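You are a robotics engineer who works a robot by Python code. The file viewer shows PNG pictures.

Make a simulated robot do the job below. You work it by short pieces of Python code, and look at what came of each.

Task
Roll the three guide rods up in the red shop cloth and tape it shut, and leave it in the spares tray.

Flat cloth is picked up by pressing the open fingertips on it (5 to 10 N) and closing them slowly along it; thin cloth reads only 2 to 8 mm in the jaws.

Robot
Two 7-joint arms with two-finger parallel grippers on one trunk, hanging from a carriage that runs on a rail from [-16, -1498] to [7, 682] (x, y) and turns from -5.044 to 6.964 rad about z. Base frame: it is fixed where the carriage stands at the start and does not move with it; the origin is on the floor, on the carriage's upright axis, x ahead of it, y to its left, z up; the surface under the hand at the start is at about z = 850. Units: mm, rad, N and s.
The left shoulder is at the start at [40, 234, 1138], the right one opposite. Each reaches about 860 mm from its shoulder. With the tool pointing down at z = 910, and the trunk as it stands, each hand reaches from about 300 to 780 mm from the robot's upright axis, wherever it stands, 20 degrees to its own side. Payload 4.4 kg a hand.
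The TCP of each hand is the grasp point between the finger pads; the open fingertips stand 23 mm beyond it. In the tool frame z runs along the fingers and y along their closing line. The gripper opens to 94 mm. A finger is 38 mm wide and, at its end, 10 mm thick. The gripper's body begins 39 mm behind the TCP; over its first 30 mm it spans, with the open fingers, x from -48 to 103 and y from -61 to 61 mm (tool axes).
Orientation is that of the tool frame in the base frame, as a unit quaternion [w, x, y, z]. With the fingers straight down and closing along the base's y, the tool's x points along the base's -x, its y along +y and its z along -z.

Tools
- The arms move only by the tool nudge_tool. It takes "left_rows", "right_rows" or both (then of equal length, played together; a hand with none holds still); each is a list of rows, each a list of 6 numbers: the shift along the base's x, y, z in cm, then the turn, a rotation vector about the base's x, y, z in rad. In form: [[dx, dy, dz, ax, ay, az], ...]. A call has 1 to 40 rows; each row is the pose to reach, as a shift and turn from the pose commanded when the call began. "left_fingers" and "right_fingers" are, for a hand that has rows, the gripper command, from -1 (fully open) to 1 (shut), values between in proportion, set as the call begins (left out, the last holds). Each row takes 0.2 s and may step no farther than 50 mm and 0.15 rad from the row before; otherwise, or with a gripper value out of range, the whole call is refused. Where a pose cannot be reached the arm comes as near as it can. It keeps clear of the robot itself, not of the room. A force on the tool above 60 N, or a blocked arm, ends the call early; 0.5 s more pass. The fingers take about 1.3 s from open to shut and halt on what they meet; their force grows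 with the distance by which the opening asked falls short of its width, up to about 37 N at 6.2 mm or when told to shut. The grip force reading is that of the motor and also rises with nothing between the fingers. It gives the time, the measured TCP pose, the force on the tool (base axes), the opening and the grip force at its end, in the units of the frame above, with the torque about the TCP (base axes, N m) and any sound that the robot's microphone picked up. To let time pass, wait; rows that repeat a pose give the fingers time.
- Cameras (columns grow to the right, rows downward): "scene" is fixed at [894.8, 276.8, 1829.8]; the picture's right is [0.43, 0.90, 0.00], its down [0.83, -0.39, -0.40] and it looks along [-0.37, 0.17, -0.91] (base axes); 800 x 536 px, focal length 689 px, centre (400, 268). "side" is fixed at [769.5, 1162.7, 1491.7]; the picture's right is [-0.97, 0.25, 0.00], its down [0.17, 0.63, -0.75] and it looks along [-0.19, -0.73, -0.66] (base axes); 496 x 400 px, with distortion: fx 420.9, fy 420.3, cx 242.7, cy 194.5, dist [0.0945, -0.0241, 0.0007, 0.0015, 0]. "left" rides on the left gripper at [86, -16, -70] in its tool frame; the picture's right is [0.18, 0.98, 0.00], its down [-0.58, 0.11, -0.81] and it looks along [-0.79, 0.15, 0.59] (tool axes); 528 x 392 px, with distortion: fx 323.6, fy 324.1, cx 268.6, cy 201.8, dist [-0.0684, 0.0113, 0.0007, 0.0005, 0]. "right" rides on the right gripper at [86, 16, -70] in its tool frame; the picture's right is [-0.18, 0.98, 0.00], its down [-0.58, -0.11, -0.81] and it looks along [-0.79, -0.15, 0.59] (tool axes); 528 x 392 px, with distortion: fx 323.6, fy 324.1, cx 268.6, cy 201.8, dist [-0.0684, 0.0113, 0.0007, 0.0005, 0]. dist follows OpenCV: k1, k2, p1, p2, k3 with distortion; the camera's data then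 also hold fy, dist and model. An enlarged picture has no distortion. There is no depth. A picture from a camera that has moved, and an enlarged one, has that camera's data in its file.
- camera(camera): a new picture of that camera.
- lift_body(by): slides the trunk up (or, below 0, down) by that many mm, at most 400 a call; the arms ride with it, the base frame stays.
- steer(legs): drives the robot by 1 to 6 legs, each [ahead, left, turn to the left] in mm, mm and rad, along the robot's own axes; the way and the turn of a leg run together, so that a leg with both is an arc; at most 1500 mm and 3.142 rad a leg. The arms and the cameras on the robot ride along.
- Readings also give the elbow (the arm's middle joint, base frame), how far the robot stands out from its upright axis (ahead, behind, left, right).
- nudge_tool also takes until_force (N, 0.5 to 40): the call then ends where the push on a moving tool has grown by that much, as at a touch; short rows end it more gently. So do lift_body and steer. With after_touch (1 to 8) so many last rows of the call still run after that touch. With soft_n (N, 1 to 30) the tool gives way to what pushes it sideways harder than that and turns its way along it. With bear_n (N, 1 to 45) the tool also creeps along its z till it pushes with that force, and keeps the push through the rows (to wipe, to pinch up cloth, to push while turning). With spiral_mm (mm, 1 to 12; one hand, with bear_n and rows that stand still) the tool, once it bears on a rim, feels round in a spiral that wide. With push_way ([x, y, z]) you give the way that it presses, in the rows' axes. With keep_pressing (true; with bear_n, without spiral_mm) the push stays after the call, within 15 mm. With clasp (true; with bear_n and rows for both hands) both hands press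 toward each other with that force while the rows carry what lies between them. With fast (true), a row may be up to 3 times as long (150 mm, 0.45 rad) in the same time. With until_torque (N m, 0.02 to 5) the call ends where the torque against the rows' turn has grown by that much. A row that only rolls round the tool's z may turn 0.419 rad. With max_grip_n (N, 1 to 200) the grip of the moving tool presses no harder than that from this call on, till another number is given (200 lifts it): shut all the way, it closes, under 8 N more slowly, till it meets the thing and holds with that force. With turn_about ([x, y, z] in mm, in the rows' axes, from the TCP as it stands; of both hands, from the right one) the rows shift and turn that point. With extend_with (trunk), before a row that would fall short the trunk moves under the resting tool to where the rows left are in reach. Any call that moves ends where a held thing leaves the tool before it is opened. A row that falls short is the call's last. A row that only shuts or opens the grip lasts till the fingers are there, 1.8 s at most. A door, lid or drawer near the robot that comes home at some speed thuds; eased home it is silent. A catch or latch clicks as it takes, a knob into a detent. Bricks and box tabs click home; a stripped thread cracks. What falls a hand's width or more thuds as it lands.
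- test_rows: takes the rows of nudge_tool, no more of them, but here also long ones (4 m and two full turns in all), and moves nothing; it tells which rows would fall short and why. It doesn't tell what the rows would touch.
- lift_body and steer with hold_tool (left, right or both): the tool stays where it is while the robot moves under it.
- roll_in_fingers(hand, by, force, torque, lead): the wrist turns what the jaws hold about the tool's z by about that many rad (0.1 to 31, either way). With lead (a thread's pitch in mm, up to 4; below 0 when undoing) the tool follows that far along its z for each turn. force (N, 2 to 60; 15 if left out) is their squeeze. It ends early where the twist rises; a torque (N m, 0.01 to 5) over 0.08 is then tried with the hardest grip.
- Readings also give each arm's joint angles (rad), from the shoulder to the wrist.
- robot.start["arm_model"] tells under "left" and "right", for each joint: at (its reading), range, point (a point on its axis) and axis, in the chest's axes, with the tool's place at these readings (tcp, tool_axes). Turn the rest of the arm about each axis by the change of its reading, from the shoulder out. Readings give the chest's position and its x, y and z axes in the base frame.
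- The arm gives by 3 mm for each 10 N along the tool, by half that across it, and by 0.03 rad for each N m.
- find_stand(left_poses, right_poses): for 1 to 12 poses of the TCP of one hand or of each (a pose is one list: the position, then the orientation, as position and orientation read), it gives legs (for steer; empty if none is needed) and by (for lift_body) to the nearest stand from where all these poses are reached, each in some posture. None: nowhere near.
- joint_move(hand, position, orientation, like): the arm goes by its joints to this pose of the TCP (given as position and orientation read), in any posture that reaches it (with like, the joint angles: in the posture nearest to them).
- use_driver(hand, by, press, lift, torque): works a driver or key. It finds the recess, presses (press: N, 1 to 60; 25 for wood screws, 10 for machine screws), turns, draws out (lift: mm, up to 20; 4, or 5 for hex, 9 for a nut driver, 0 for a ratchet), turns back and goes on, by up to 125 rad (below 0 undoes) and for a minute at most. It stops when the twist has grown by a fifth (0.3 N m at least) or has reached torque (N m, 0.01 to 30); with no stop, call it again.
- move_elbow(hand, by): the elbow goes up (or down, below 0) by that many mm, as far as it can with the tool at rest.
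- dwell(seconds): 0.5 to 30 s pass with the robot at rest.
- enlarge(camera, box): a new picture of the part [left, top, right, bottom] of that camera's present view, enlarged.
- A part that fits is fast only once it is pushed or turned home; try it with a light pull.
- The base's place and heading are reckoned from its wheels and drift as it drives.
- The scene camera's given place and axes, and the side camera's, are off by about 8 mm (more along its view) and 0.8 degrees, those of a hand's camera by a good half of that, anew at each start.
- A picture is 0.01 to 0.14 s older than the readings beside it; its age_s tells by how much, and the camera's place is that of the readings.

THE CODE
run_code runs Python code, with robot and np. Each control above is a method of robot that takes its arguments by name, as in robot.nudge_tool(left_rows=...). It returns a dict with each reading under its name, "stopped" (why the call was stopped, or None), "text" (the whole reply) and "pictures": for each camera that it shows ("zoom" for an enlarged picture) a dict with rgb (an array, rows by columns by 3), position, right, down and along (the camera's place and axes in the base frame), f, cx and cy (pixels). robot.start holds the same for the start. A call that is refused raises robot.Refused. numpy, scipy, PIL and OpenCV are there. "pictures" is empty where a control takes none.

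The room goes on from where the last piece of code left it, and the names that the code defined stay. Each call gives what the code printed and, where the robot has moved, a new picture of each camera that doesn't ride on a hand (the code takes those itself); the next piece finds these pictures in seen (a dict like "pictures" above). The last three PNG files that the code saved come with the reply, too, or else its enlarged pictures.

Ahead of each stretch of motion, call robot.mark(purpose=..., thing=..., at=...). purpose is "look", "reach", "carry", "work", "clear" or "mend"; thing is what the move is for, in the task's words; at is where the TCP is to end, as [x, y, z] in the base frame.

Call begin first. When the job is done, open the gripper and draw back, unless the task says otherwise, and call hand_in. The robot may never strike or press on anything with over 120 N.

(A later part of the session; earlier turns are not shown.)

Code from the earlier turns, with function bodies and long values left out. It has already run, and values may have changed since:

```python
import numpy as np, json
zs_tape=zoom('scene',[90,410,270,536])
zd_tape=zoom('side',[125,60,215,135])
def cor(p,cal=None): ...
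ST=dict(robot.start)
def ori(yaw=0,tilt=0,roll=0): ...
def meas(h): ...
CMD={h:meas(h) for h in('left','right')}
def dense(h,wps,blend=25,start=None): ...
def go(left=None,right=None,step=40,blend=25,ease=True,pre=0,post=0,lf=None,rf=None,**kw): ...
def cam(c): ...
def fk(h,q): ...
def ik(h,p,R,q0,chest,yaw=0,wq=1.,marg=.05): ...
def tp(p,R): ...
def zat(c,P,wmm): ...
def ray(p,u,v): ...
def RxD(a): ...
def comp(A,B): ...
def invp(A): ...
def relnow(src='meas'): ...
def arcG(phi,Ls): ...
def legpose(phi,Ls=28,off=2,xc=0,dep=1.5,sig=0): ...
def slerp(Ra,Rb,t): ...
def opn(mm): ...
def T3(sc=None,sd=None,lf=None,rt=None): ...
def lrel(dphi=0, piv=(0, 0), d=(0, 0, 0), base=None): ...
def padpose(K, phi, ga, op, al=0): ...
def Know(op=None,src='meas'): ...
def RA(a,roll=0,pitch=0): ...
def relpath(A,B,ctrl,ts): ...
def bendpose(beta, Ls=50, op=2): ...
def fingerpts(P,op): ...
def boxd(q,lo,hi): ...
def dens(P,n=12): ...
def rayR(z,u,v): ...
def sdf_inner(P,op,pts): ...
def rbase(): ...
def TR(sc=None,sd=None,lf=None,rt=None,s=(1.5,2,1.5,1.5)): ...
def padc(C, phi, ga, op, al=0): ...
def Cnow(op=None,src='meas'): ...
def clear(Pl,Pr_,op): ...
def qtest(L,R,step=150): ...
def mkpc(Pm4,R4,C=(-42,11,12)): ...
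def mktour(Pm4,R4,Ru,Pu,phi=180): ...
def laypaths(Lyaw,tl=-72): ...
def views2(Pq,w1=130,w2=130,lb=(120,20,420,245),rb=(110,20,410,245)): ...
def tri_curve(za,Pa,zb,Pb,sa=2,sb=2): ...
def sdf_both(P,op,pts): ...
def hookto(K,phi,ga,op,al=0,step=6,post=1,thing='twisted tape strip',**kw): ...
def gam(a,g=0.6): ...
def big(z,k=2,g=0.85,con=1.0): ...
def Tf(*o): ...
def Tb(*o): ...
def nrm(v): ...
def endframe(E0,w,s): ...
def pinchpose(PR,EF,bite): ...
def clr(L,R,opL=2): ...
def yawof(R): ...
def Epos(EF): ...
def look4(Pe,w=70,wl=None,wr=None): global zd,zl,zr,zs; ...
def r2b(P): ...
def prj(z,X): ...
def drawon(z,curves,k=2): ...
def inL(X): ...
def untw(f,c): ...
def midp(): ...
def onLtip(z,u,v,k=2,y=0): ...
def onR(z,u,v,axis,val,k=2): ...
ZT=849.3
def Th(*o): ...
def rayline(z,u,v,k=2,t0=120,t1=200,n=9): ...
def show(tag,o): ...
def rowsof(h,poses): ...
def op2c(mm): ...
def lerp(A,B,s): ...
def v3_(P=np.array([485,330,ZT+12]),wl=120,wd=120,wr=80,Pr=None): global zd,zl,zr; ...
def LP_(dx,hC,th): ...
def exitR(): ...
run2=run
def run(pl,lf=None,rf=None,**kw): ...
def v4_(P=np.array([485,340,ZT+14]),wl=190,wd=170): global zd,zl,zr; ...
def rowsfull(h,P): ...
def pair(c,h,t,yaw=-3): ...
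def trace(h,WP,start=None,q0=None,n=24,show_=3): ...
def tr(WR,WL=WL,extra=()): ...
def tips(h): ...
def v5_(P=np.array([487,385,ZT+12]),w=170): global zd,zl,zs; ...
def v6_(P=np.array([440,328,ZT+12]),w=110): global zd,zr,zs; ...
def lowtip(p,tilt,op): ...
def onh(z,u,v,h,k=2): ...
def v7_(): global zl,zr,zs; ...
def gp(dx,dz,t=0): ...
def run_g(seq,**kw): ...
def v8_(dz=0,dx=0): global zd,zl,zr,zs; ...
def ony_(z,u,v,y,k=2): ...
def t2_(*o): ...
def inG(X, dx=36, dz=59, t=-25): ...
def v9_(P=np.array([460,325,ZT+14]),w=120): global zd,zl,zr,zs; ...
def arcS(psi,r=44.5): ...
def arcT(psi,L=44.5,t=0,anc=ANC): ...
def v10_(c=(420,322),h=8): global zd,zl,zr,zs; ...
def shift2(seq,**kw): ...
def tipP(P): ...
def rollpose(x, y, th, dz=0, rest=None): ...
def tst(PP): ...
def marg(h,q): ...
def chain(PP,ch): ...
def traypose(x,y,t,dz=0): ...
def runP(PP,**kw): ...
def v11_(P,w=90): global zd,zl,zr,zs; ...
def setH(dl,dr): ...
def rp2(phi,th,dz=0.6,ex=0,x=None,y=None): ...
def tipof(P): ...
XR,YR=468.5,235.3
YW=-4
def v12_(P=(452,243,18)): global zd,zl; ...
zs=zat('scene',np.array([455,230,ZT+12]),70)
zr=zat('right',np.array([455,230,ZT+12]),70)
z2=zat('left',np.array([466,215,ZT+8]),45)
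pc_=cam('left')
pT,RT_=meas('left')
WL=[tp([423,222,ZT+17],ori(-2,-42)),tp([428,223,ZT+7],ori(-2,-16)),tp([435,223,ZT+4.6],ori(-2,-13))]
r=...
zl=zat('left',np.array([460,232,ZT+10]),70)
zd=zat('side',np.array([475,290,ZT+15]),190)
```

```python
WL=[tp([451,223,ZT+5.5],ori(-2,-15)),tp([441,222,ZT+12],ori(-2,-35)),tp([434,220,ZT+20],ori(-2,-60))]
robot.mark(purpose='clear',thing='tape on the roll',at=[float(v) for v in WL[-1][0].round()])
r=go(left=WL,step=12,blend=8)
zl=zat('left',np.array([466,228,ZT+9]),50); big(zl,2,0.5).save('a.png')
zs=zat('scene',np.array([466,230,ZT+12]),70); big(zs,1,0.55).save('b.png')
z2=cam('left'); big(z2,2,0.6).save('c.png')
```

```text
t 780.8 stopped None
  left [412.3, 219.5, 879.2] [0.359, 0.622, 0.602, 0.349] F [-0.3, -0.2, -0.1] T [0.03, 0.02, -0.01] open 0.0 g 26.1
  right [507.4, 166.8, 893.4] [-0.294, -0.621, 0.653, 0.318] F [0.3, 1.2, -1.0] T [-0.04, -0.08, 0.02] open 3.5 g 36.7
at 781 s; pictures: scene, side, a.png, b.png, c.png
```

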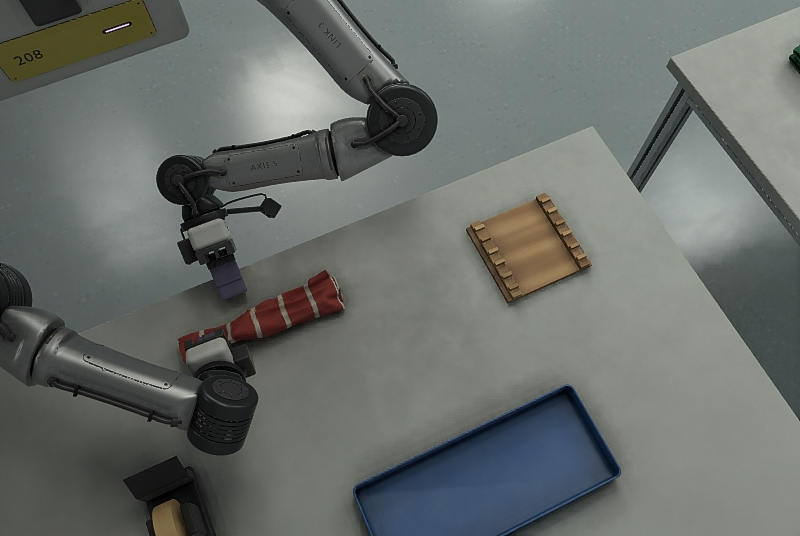

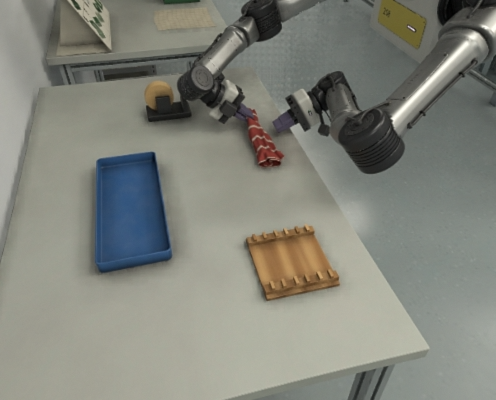

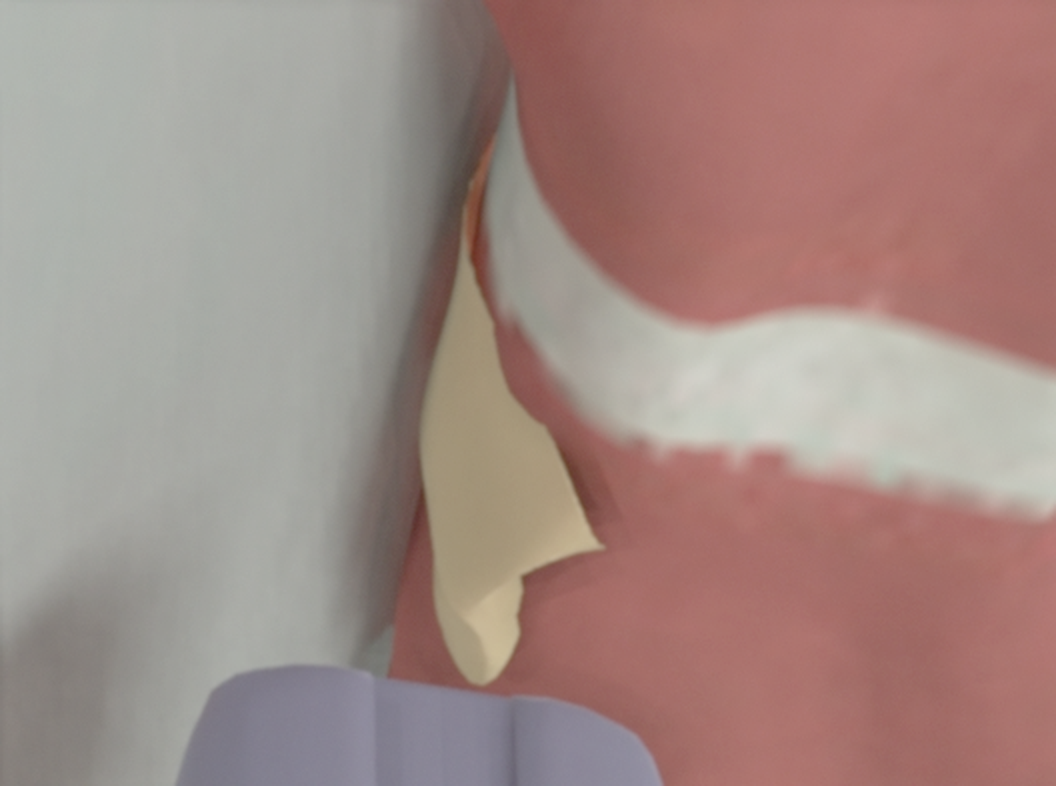

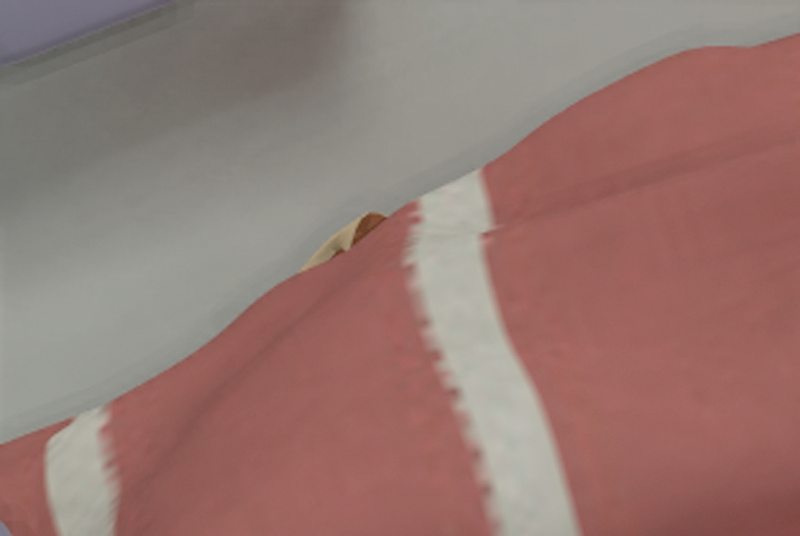

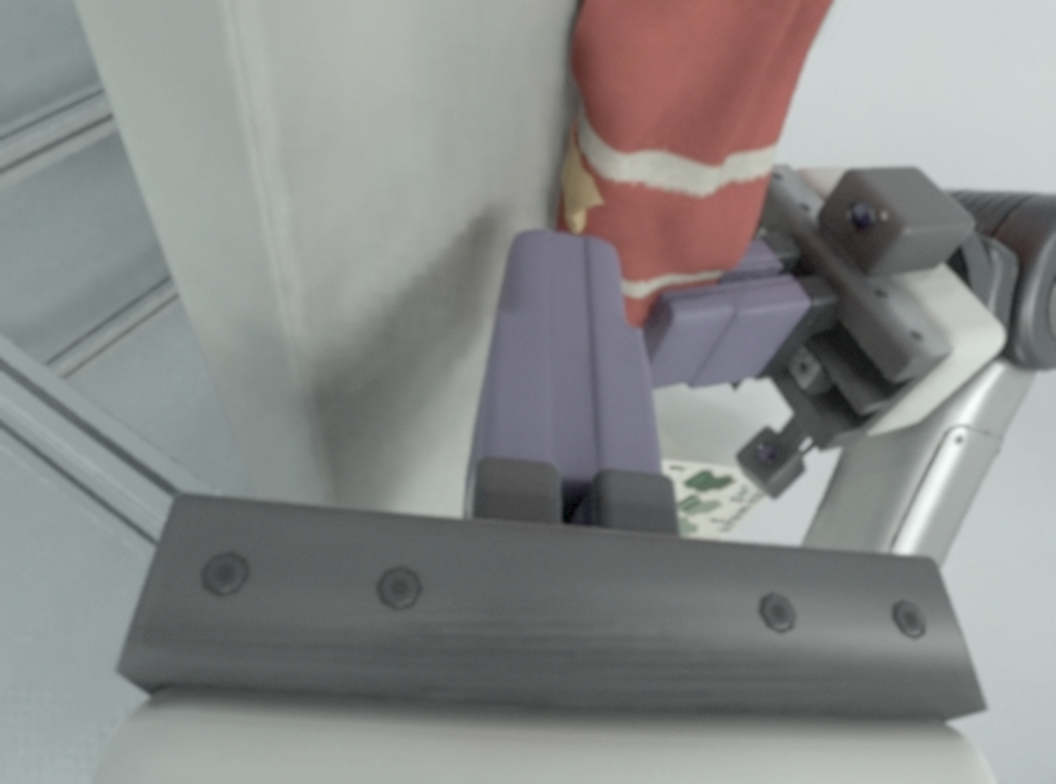

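```python
zs=zat('scene',np.array([485,230,ZT+12]),130); big(zs,1,0.55).save('a.png')
zd=zat('side',np.array([485,230,ZT+12]),130); big(zd,2,0.55).save('b.png')
```

```text
at 781 s; pictures: a.png, b.png
```

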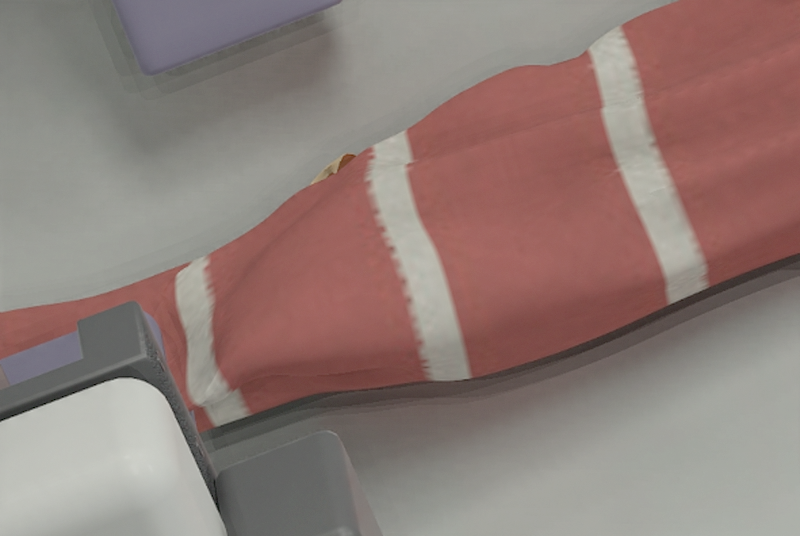

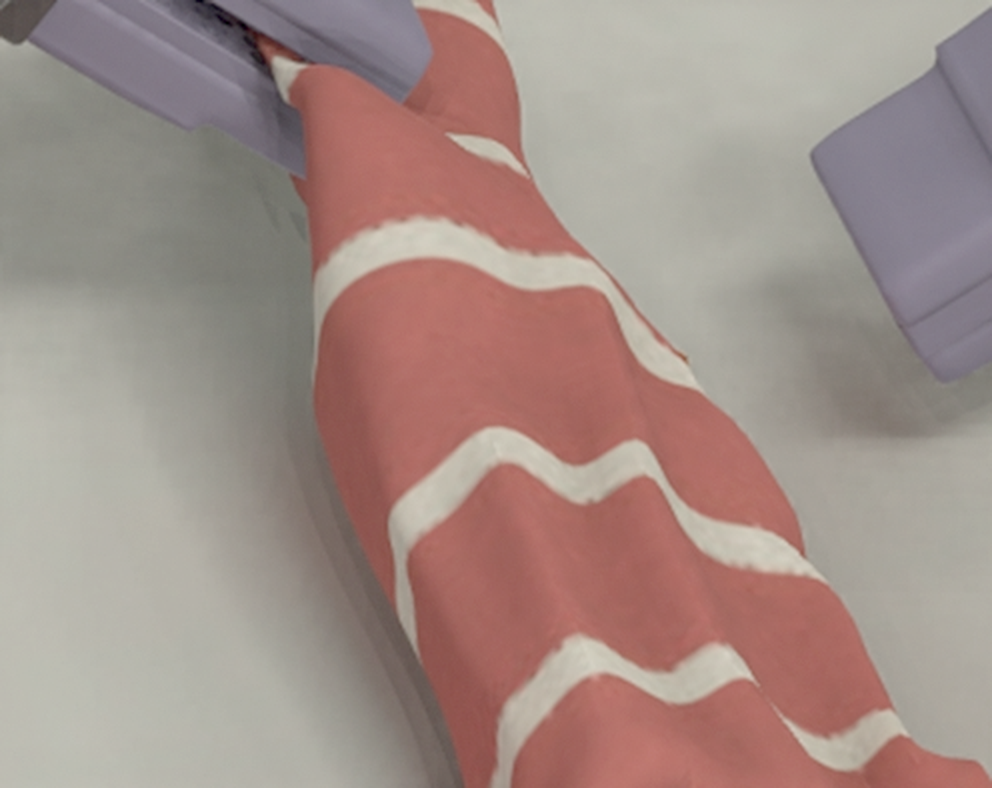

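```python
for uv in [(240,238),(310,182),(355,152),(405,130),(500,70),(590,50)]: print('rear',onh(zs,*uv,12,1))
for uv in [(250,414),(330,391),(450,381),(560,351),(690,298)]: print('front',onh(zs,*uv,12,1),onh(zs,*uv,22,1))
def boxp(x0,x1,y0,y1,z0,z1,st=5):
    g=[np.linspace(a,b,max(2,int(abs(b-a)/st)+1)) for a,b in((x0,x1),(y0,y1),(z0,z1))]
    G=np.array(np.meshgrid(*g)).reshape(3,-1).T
    m=(G[:,0]==x0)|(G[:,0]==x1)|(G[:,1]==y0)|(G[:,1]==y1)|(G[:,2]==z0)|(G[:,2]==z1); return G[m]
def hp2(P,op):
    Q=np.vstack([boxp(-26,26,-45,45,-58,-39),boxp(-32,32,-41,41,-100,-58),boxp(-48,-25,-21,21,-82,-39),boxp(-40,40,-40,40,-210,-100,8),boxp(-19,19,op/2,op/2+18,-39,0),boxp(-19,19,-op/2-18,-op/2,-39,0),boxp(-19,19,op/2,op/2+12,0,23),boxp(-19,19,-op/2-12,-op/2,0,23),boxp(68,104,-33,33,-92,-52)])
    return P[0]+P[1].apply(Q)
from scipy.spatial import cKDTree
def clr2(L,R,opL=2,opR=3): return round(float(cKDTree(hp2(L,opL)).query(hp2(R,opR))[0].min()),1)
for t in (0,-4,-8,-12):
    print(t,[clr2(tp([485,y,ZT+h],ori(0,t)),meas('right'),op) for y,h,op in [(229,45,64),(229,25,64),(229,5,64),(229,5,30),(233,45,64),(233,5,64)]])
```

```text
rear [465.5 205.2  12. ]
rear [460.7 220.6  12. ]
rear [458.7 230.1  12. ]
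rear [458.5 240.   12. ]
rear [454.9 260.2  12. ]
rear [458.3 276.8  12. ]
front [498.3 195.3  12. ] [502.4 196.1  22. ]
front [500.4 209.9  12. ] [504.5 210.5  22. ]
front [508.  230.2  12. ] [512.  230.7  22. ]
front [511.2 250.4  12. ] [515.2 250.6  22. ]
front [511.9 275.5  12. ] [515.8 275.5  22. ]
0 [2.5, 2.3, 1.1, 1.1, 1.1, 1.3]
-4 [2.5, 3.0, 3.5, 3.5, 1.3, 3.6]
-8 [2.5, 3.3, 5.5, 5.5, 1.3, 7.3]
-12 [3.0, 4.4, 7.2, 7.2, 2.2, 10.4]
at 781 s; pictures: none, as the robot has not moved
```

```python
print(ori(0,0,10).apply([0,0,-60]))
for tr_ in (52,60,65):
  Rq=rollpose(XR,YR,tr_,2.2)[1]
  print('right',tr_,tipof([Rq]),round(float(hp2(Rq,3)[:,2].min()-ZT),1), robot.test_rows(right_rows=rowsof('right',[Rq]))['text'][:60] if tr_>52 else '')
  for t,ro in [(-4,0),(-8,0),(-4,-8),(-4,-14),(-8,-14)]:
    print('  ',t,ro,[clr2(tp([485,y,ZT+h],ori(-1,t,ro)),Rq,op) for y,h,op in [(232,45,64),(228,25,64),(225,8,64),(225,8,30)]])
```

```text
[  0.   -10.42  59.09]
right 52 [array([490.8, 167.3,  29.9])] 19.1 
   -4 0 [1.6, 1.8, 1.6, 1.6]
   -8 0 [0.7, 3.7, 1.6, 1.6]
   -4 -8 [4.3, 3.5, 5.4, 5.4]
   -4 -14 [6.9, 8.5, 5.8, 5.8]
   -8 -14 [6.7, 8.9, 10.5, 10.5]
right 60 [array([494.6, 167. ,  28.2])] 16.3 every row is in reach
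   -4 0 [7.9, 9.4, 8.2, 8.2]
   -8 0 [10.0, 12.5, 13.0, 13.0]
   -4 -8 [9.3, 9.8, 10.8, 15.2]
   -4 -14 [10.5, 12.2, 13.7, 15.5]
   -8 -14 [11.9, 14.2, 16.8, 20.5]
right 65 [array([496.8, 166.8,  27.1])] 12.4 every row is in reach
   -4 0 [14.0, 15.3, 14.6, 14.6]
   -8 0 [15.9, 18.1, 19.5, 19.5]
   -4 -8 [14.6, 15.6, 16.6, 20.5]
   -4 -14 [15.9, 16.8, 18.3, 20.7]
   -8 -14 [18.6, 19.0, 21.4, 20.6]
at 781 s; pictures: scene, side
```

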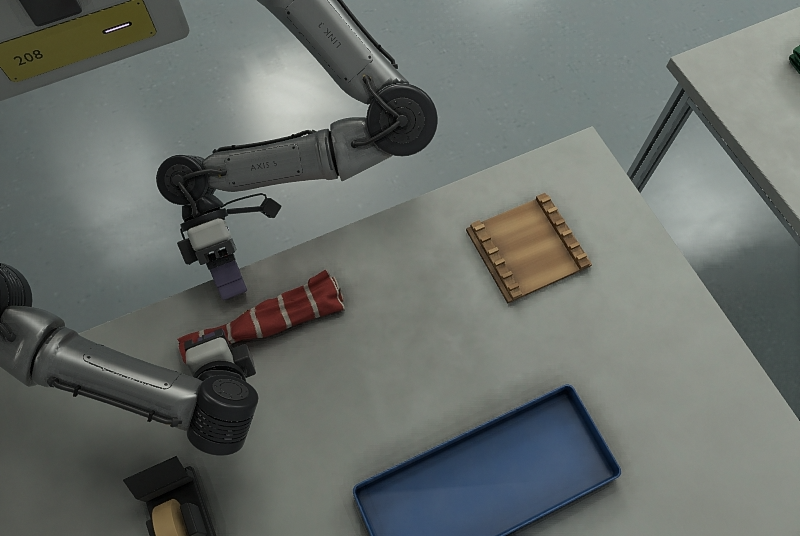

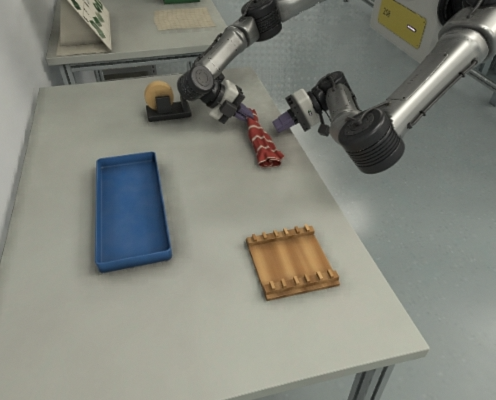

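```python
pc1=t2_((zs_tape,385,197,1),(zd_tape,706,323,2))[0]; pc2=t2_((zs_tape,158,298,1),(zd_tape,665,208,2))[0]; print(pc1,pc2)
ch=np.array(ST['chest position'])
for tr_ in (52,60):
    Rq=rollpose(XR,YR,tr_,2.2)[1]
    q,e=ik('right',Rq[0],Rq[1],np.array(ST['right_joint angles'],float),ch)
    J=np.array(fk('right',q)[2])+ch-[0,0,ZT]; print(tr_,e,J[3:].round())
    H=hp2(Rq,3)-[0,0,ZT]; print(np.linalg.norm(H-pc1,axis=1).min())
```

```text
[639.1  81.5  84.5] [638.7  12.1  84.5]
52 0.00045363095336126564 [[396. -54. 213.]
 [487.  -1. 185.]
 [636. 158. 144.]
 [593. 160. 110.]]
38.070574492559764
60 0.0534549896347235 [[401.  -9. 246.]
 [496.  29. 211.]
 [654. 156. 121.]
 [607. 159.  94.]]
35.94366793748065
at 781 s; pictures: none, as the robot has not moved
```

```python
Rq=rollpose(XR,YR,60,2.6)[1]
W1=[tp([436,226,ZT+42],ori(-1,-46)),tp([443,231,ZT+56],ori(-1,-32))]
W2=[tp([468,236,ZT+58],ori(0,-14)),tp([485,232,ZT+47],ori(0,-8)),tp([485,229,ZT+26],ori(0,-8)),tp([485,227,ZT+14],ori(0,-8))]
print([clr2(w,Rq,64) for w in W1+W2])
robot.mark(purpose='reach',thing='tape on the roll',at=[float(v) for v in W2[-1][0].round()])
r=go(left=W1,right=[Rq],step=18,blend=12)
if r['stopped'] is None:
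    r=go(left=W2,step=11,blend=12,lf=66)
print(tips('left'),tips('right'))
zl=zat('left',np.array([485,232,ZT+10]),110); big(zl,2,0.55).save('a.png')
zd=zat('side',np.array([485,250,ZT+25]),190); big(zd,2,0.55).save('b.png')
```

```text
[44.3, 42.9, 31.8, 9.4, 12.3, 13.6]
t 783.2 stopped None
  left [430.1, 233.0, 924.4] [0.194, 0.686, 0.674, 0.192] F [0.1, -0.3, -0.2] T [-0.01, -0.04, 0.01] open 0.0 g 25.3
  right [513.7, 165.0, 889.2] [-0.336, -0.598, 0.628, 0.367] F [-0.7, 0.1, 1.1] T [-0.04, 0.02, 0.01] open 3.0 g 36.9
t 787.7 stopped None
  left [479.7, 226.1, 883.8] [0.046, 0.704, 0.706, 0.05] F [0.4, -0.9, 0.4] T [0.0, 0.03, -0.01] open 65.6 g 0.0
  right [513.4, 165.0, 889.3] [-0.336, -0.598, 0.628, 0.367] F [-0.2, -0.4, 0.1] T [-0.03, -0.04, 0.0] open 3.0 g 37.0
[482.8 226.2  11.7] [493.6 166.4  28.4]
at 788 s; pictures: scene, side, a.png, b.png
```

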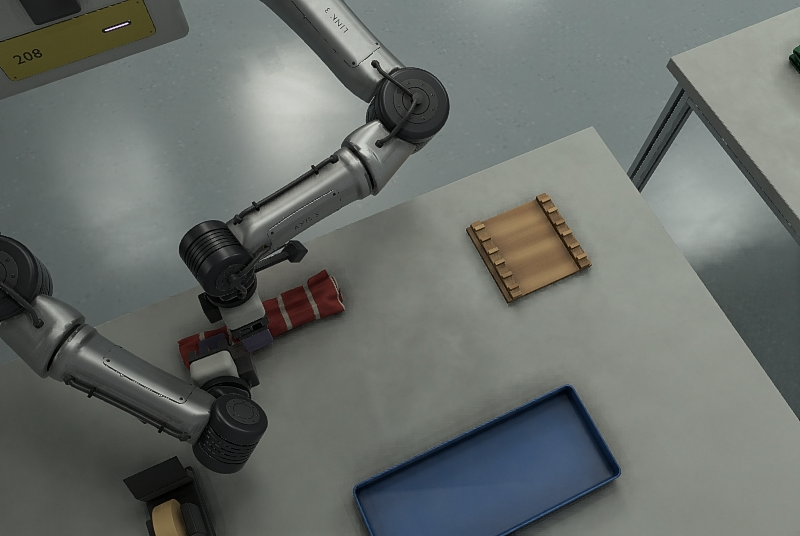

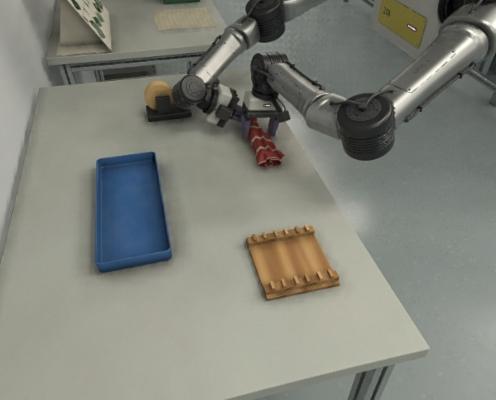

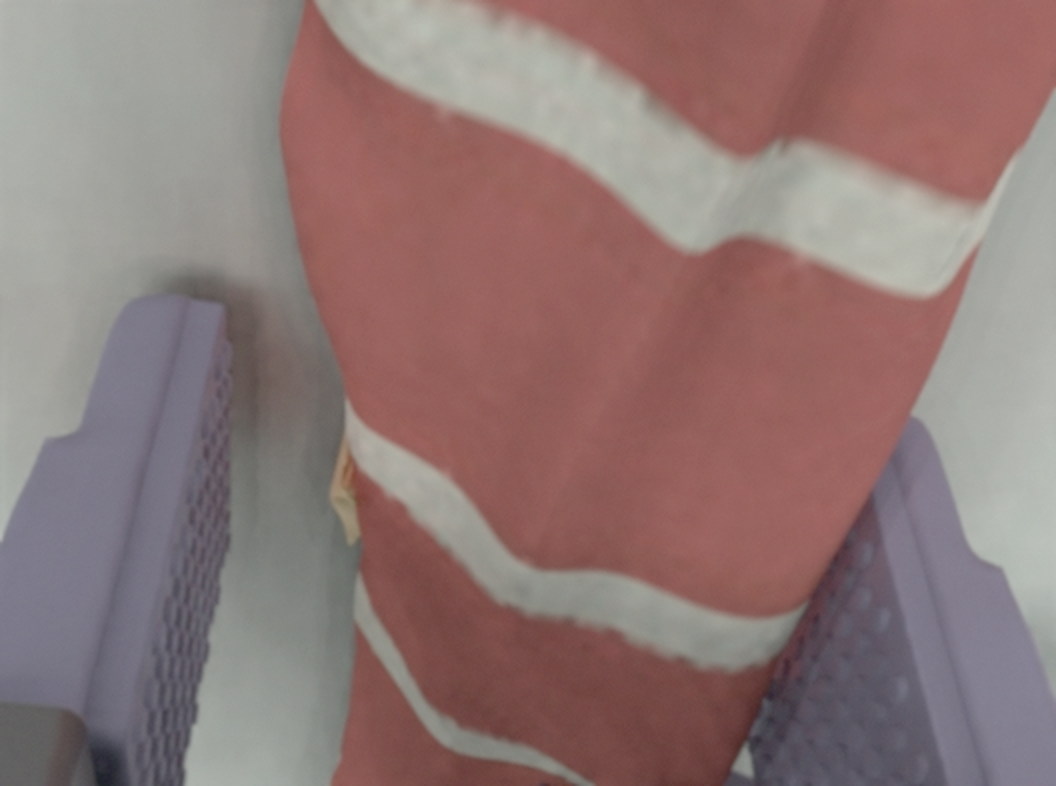

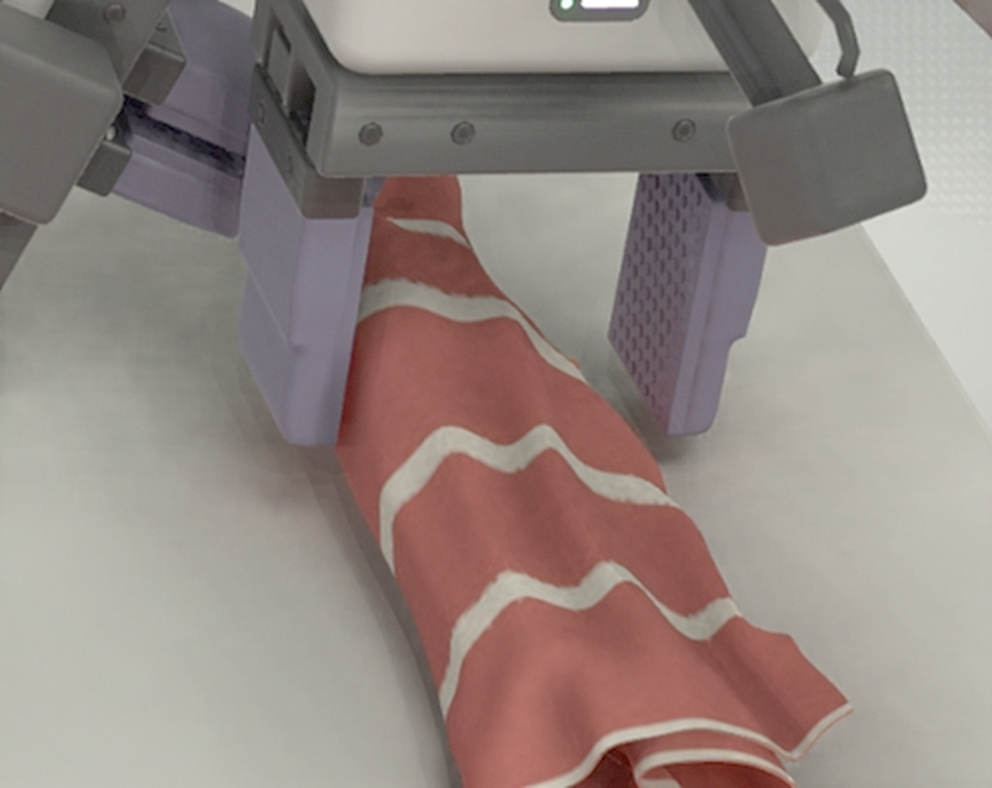

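```python
CMD['left']=meas('left')
Lp=[tp([x,226,ZT+h],ori(0,t)) for x,h,t in [(483,9.5,-7),(483.3,7.3,-6),(483.6,5.8,-5),(484,5.0,-4.5)]]
print([clr2(w,meas('right'),64) for w in Lp])
robot.mark(purpose='work',thing='tape on the roll',at=[float(v) for v in Lp[-1][0].round()])
r=run2(Lp,None,until_force=8)
print(tips('left'))
r=run2([CMD['left']]*7,None,lf=0,max_grip_n=7)
print(r.get('left_mean force'),ST['left_opening'])
r=run2([CMD['left']]*6,None,lf=0,max_grip_n=25)
print(r.get('left_mean force'),ST['left_opening'],tips('left'),tips('right'))
zl=zat('left',np.array([485,232,ZT+10]),110); big(zl,2,0.55).save('a.png')
zd=zat('side',np.array([485,290,ZT+20]),190); big(zd,2,0.55).save('b.png')
```

```text
[13.5, 11.8, 10.6, 9.4]
t 788.9 stopped None
  left [483.6, 227.2, 878.6] [0.03, 0.707, 0.706, 0.028] F [0.5, 1.1, -0.3] T [0.0, 0.02, -0.01] open 65.6 g 0.0
  right [513.3, 165.1, 889.3] [-0.336, -0.598, 0.628, 0.367] F [0.3, 1.0, 0.0] T [0.0, -0.02, 0.01] open 3.0 g 37.0
[485.5 227.1   6.4]
t 793.1 stopped None
  left [483.3, 226.3, 879.8] [0.027, 0.709, 0.704, 0.027] F [-3.5, 1.2, 2.8] T [0.09, 0.08, -0.08] open 34.6 g 5.3
  right [513.6, 165.1, 889.5] [-0.336, -0.597, 0.629, 0.366] F [1.2, -0.2, 1.2] T [-0.04, -0.03, 0.05] open 3.0 g 37.3
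[-1.23, 0.51, 1.28] 34.6
t 794.8 stopped None
  left [483.2, 226.2, 879.8] [0.028, 0.708, 0.705, 0.027] F [1.7, -2.0, 1.4] T [0.01, 0.11, -0.15] open 30.1 g 21.5
  right [513.8, 165.0, 889.5] [-0.336, -0.597, 0.629, 0.366] F [2.3, -0.4, 0.3] T [-0.04, -0.08, -0.01] open 3.2 g 36.9
[-2.89, 0.29, 3.06] 30.1 [485.  226.2   7.6] [494.  166.4  28.6]
at 795 s; pictures: scene, side, a.png, b.png
```

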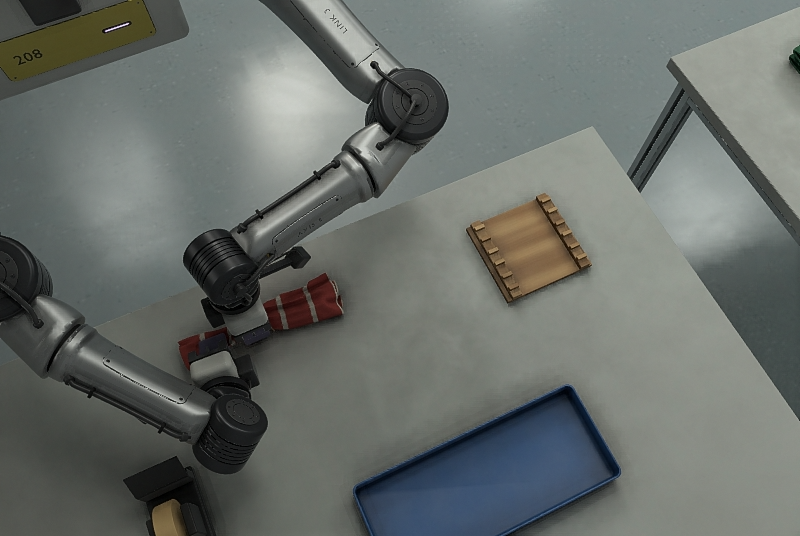

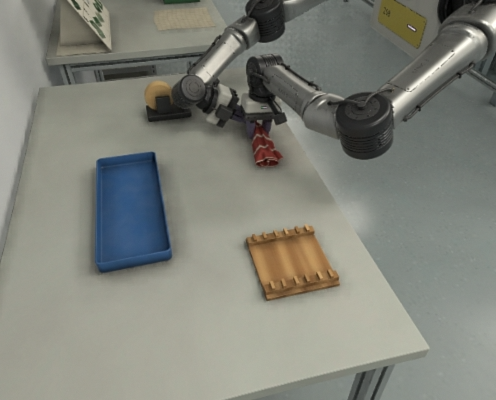

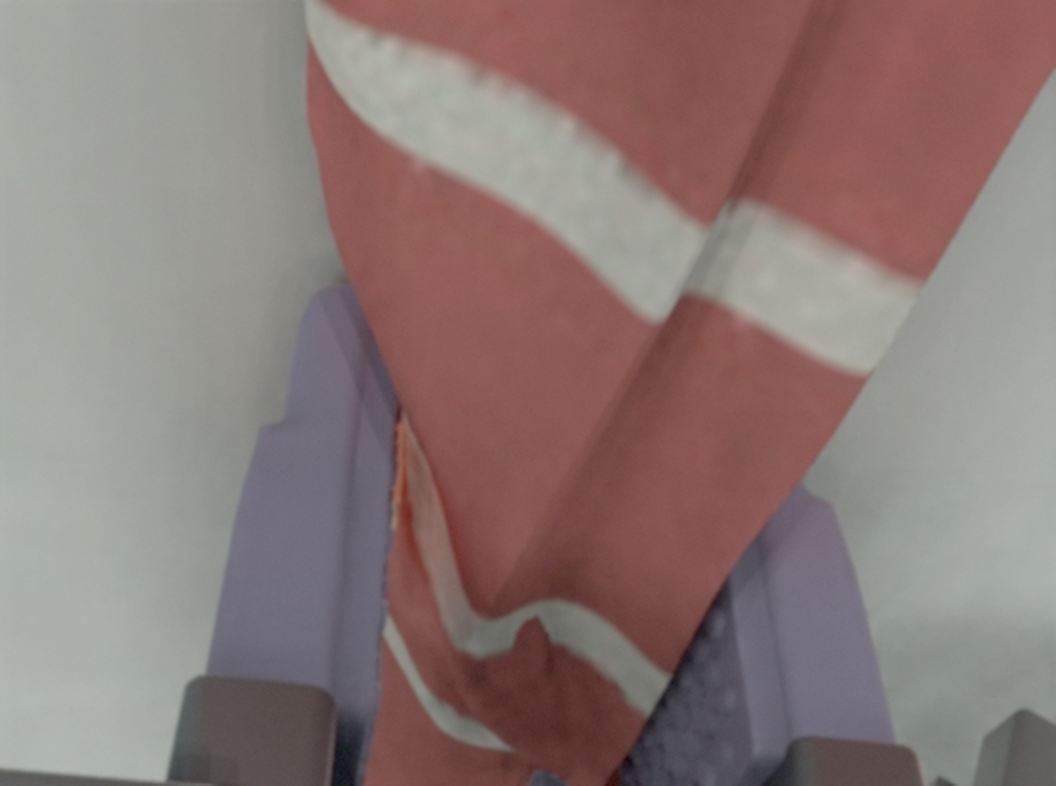

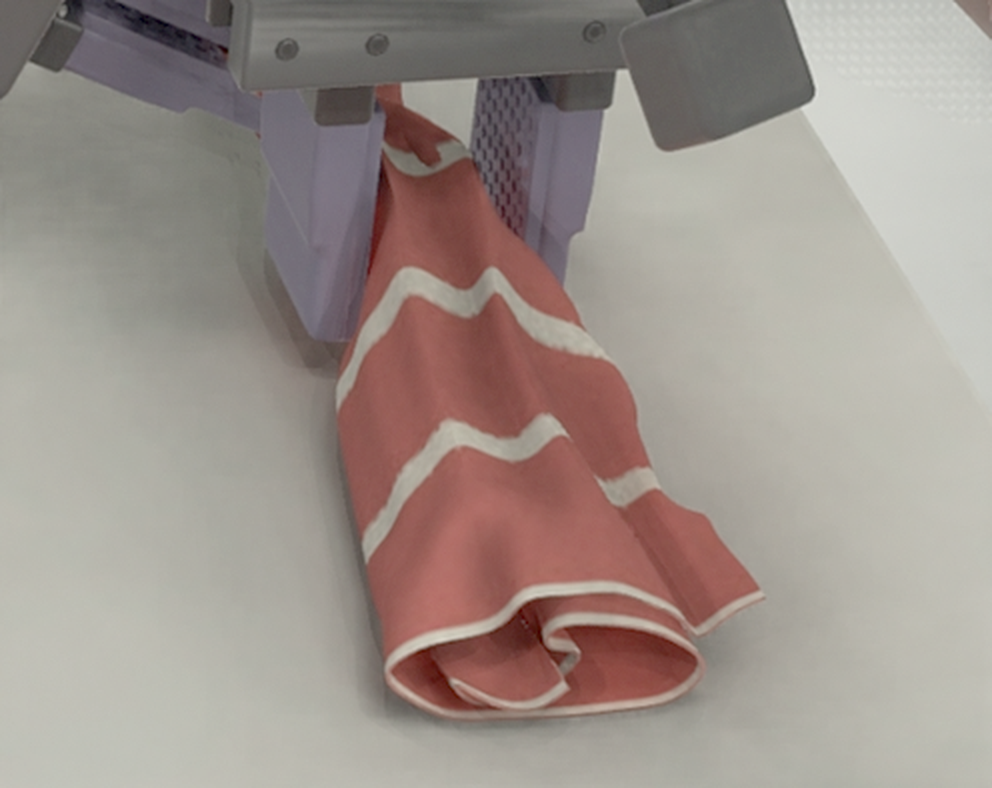

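```python
robot.mark(purpose='clear',thing='tape on the roll',at=[float(v) for v in CMD['left'][0].round()])
t0=tipP(CMD['left']); Rp=CMD['left'][1]
r=run2([tp(t0+[-0.5*k,0,0.25*k],Rp) for k in range(1,6)],None,lf=62,max_grip_n=40)
zl=zat('left',np.array([468,228,ZT+10]),55); big(zl,2,0.55).save('a.png')
zd=zat('side',np.array([485,260,ZT+20]),150); big(zd,2,0.55).save('b.png')
```

```text
t 797.5 stopped None
  left [480.6, 226.4, 880.0] [0.03, 0.705, 0.708, 0.029] F [-0.9, 0.2, -0.4] T [0.02, 0.03, 0.02] open 61.8 g 0.1
  right [513.6, 164.9, 889.3] [-0.336, -0.597, 0.629, 0.366] F [0.1, 1.2, -0.5] T [-0.06, -0.05, -0.02] open 3.2 g 36.7
at 798 s; pictures: scene, side, a.png, b.png
```

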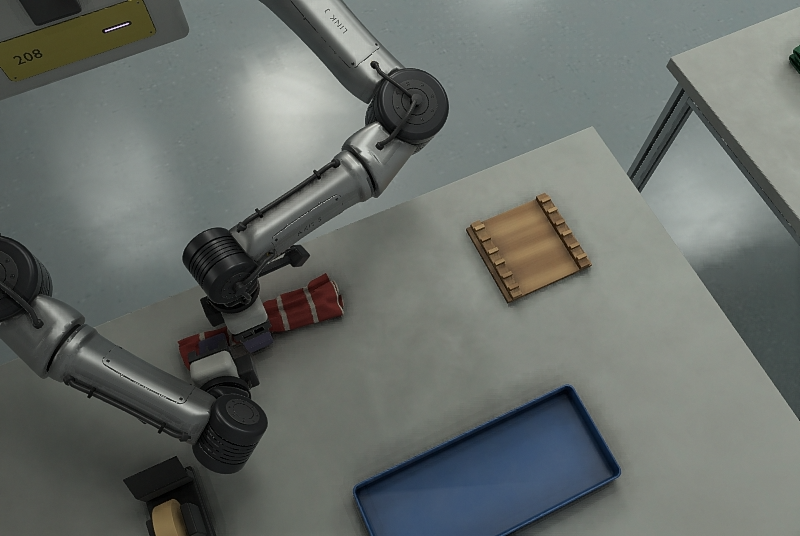

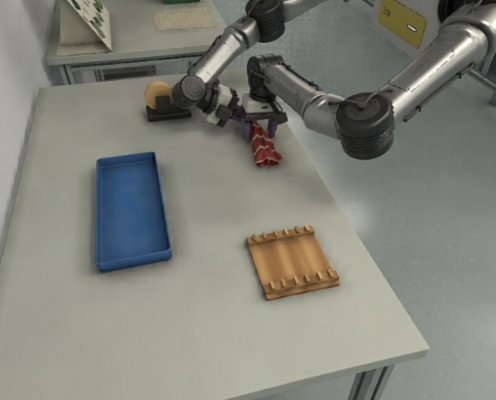

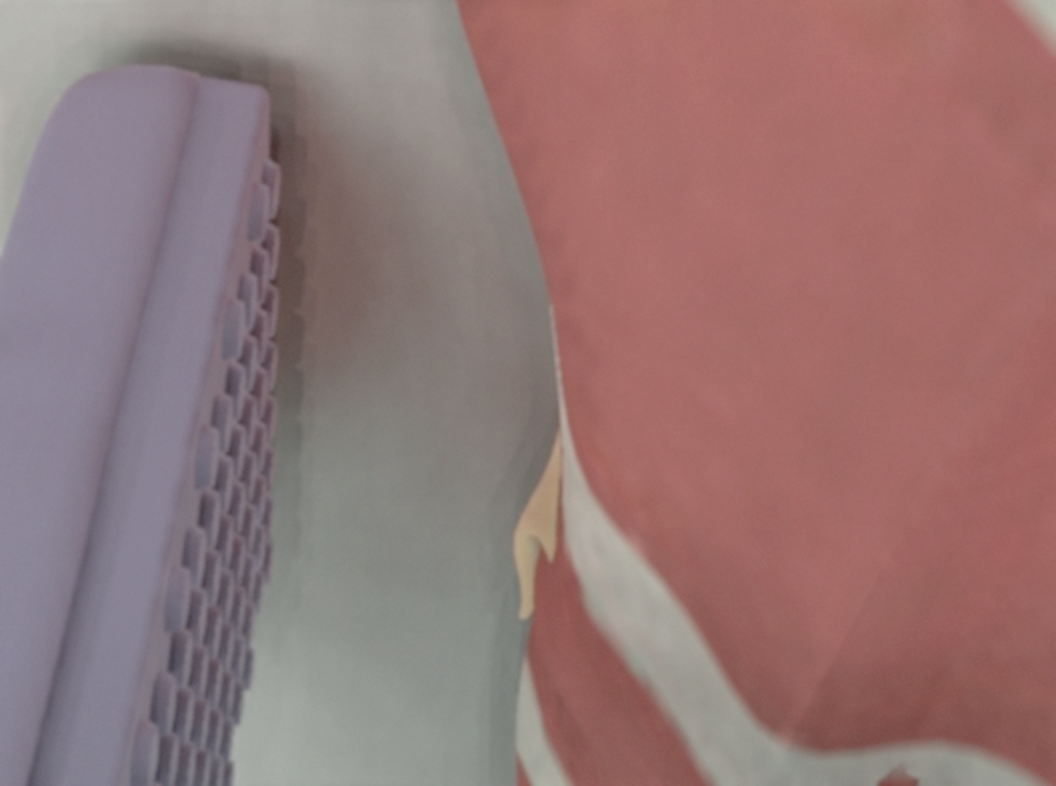

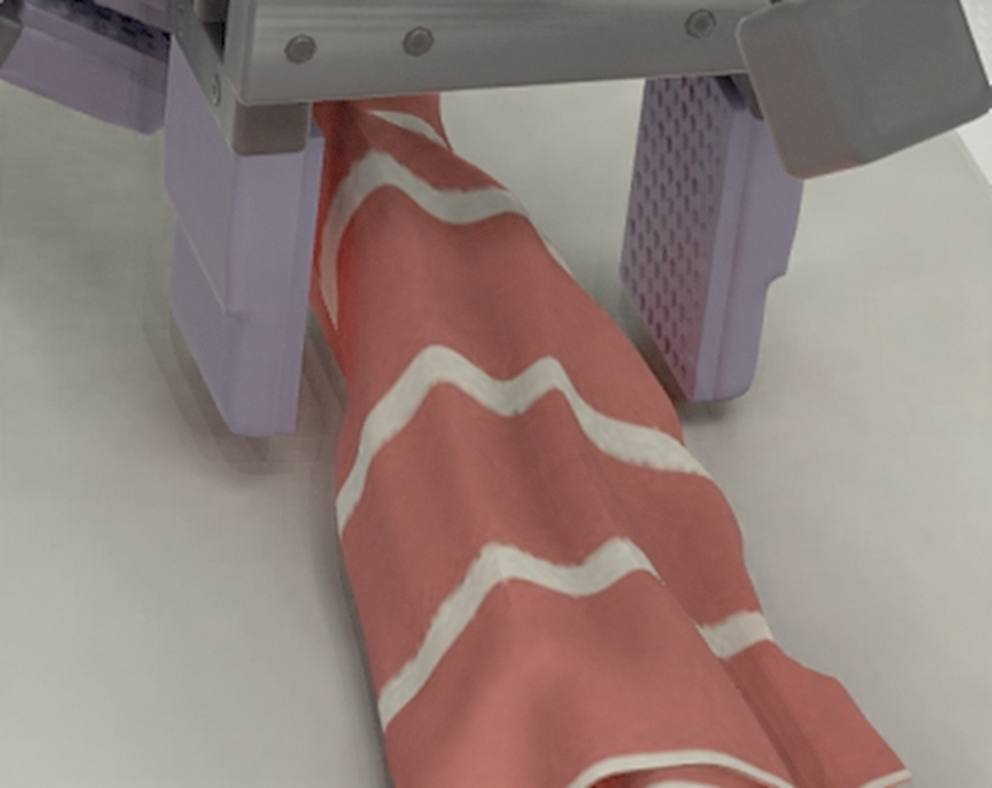

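```python
CMD['right']=meas('right')
ts=[60,60,60,60,59,57,53,47,41,35,29,23,17,12,7,3,1,0]
Rp_=[rollpose(XR+2*(60-t)/60,YR,t,2.4)[1] for t in ts]
WL=[tp([482,232,ZT+46],ori(0,-7)),tp([480,268,ZT+56],ori(0,-3)),tp([478,298,ZT+52],ori(0,0))]
at,L_=dense('left',WL,14)
ss=np.interp(np.arange(1,len(ts)+1),[0,1,4,9,11,12,18],[0,0.04,0.33,0.9,0.99,1,1])
Lp=[at(s*L_) for s in ss]
print([clr2(a,b,64) for a,b in zip(Lp,Rp_)])
print(tst(list(zip(Lp,Rp_))))
robot.mark(purpose='reach',thing='taped roll',at=[float(v) for v in Lp[-1][0].round()])
r=run2(Lp,Rp_,lf=72)
print(tips('left'),tips('right'))
zl=cam('left'); big(zl,2,0.6).save('a.png')
zd=zat('side',np.array([478,320,ZT+15]),150); big(zd,2,0.55).save('b.png')
zs=zat('scene',np.array([475,245,ZT+15]),300); big(zs,1,0.55).save('c.png')
```

```text
[12.6, 13.9, 13.3, 12.9, 14.3, 21.8, 31.8, 37.5, 36.8, 33.7, 34.3, 34.3, 33.4, 32.7, 31.9, 31.3, 31.2, 31.2]
every row is in reach
t 806.0 stopped None
  left [478.2, 299.4, 924.7] [0.002, 0.707, 0.707, 0.0] F [0.1, 0.1, -0.2] T [-0.01, 0.0, -0.06] open 72.2 g 0.1
  right [464.9, 169.5, 902.9] [-0.001, -0.686, 0.727, -0.006] F [1.2, 1.1, -0.2] T [0.02, -0.01, -0.08] open 3.2 g 37.3
[478.3 299.3  52.4] [465.1 169.3  30.6]
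at 806 s; pictures: scene, side, a.png, b.png, c.png
```

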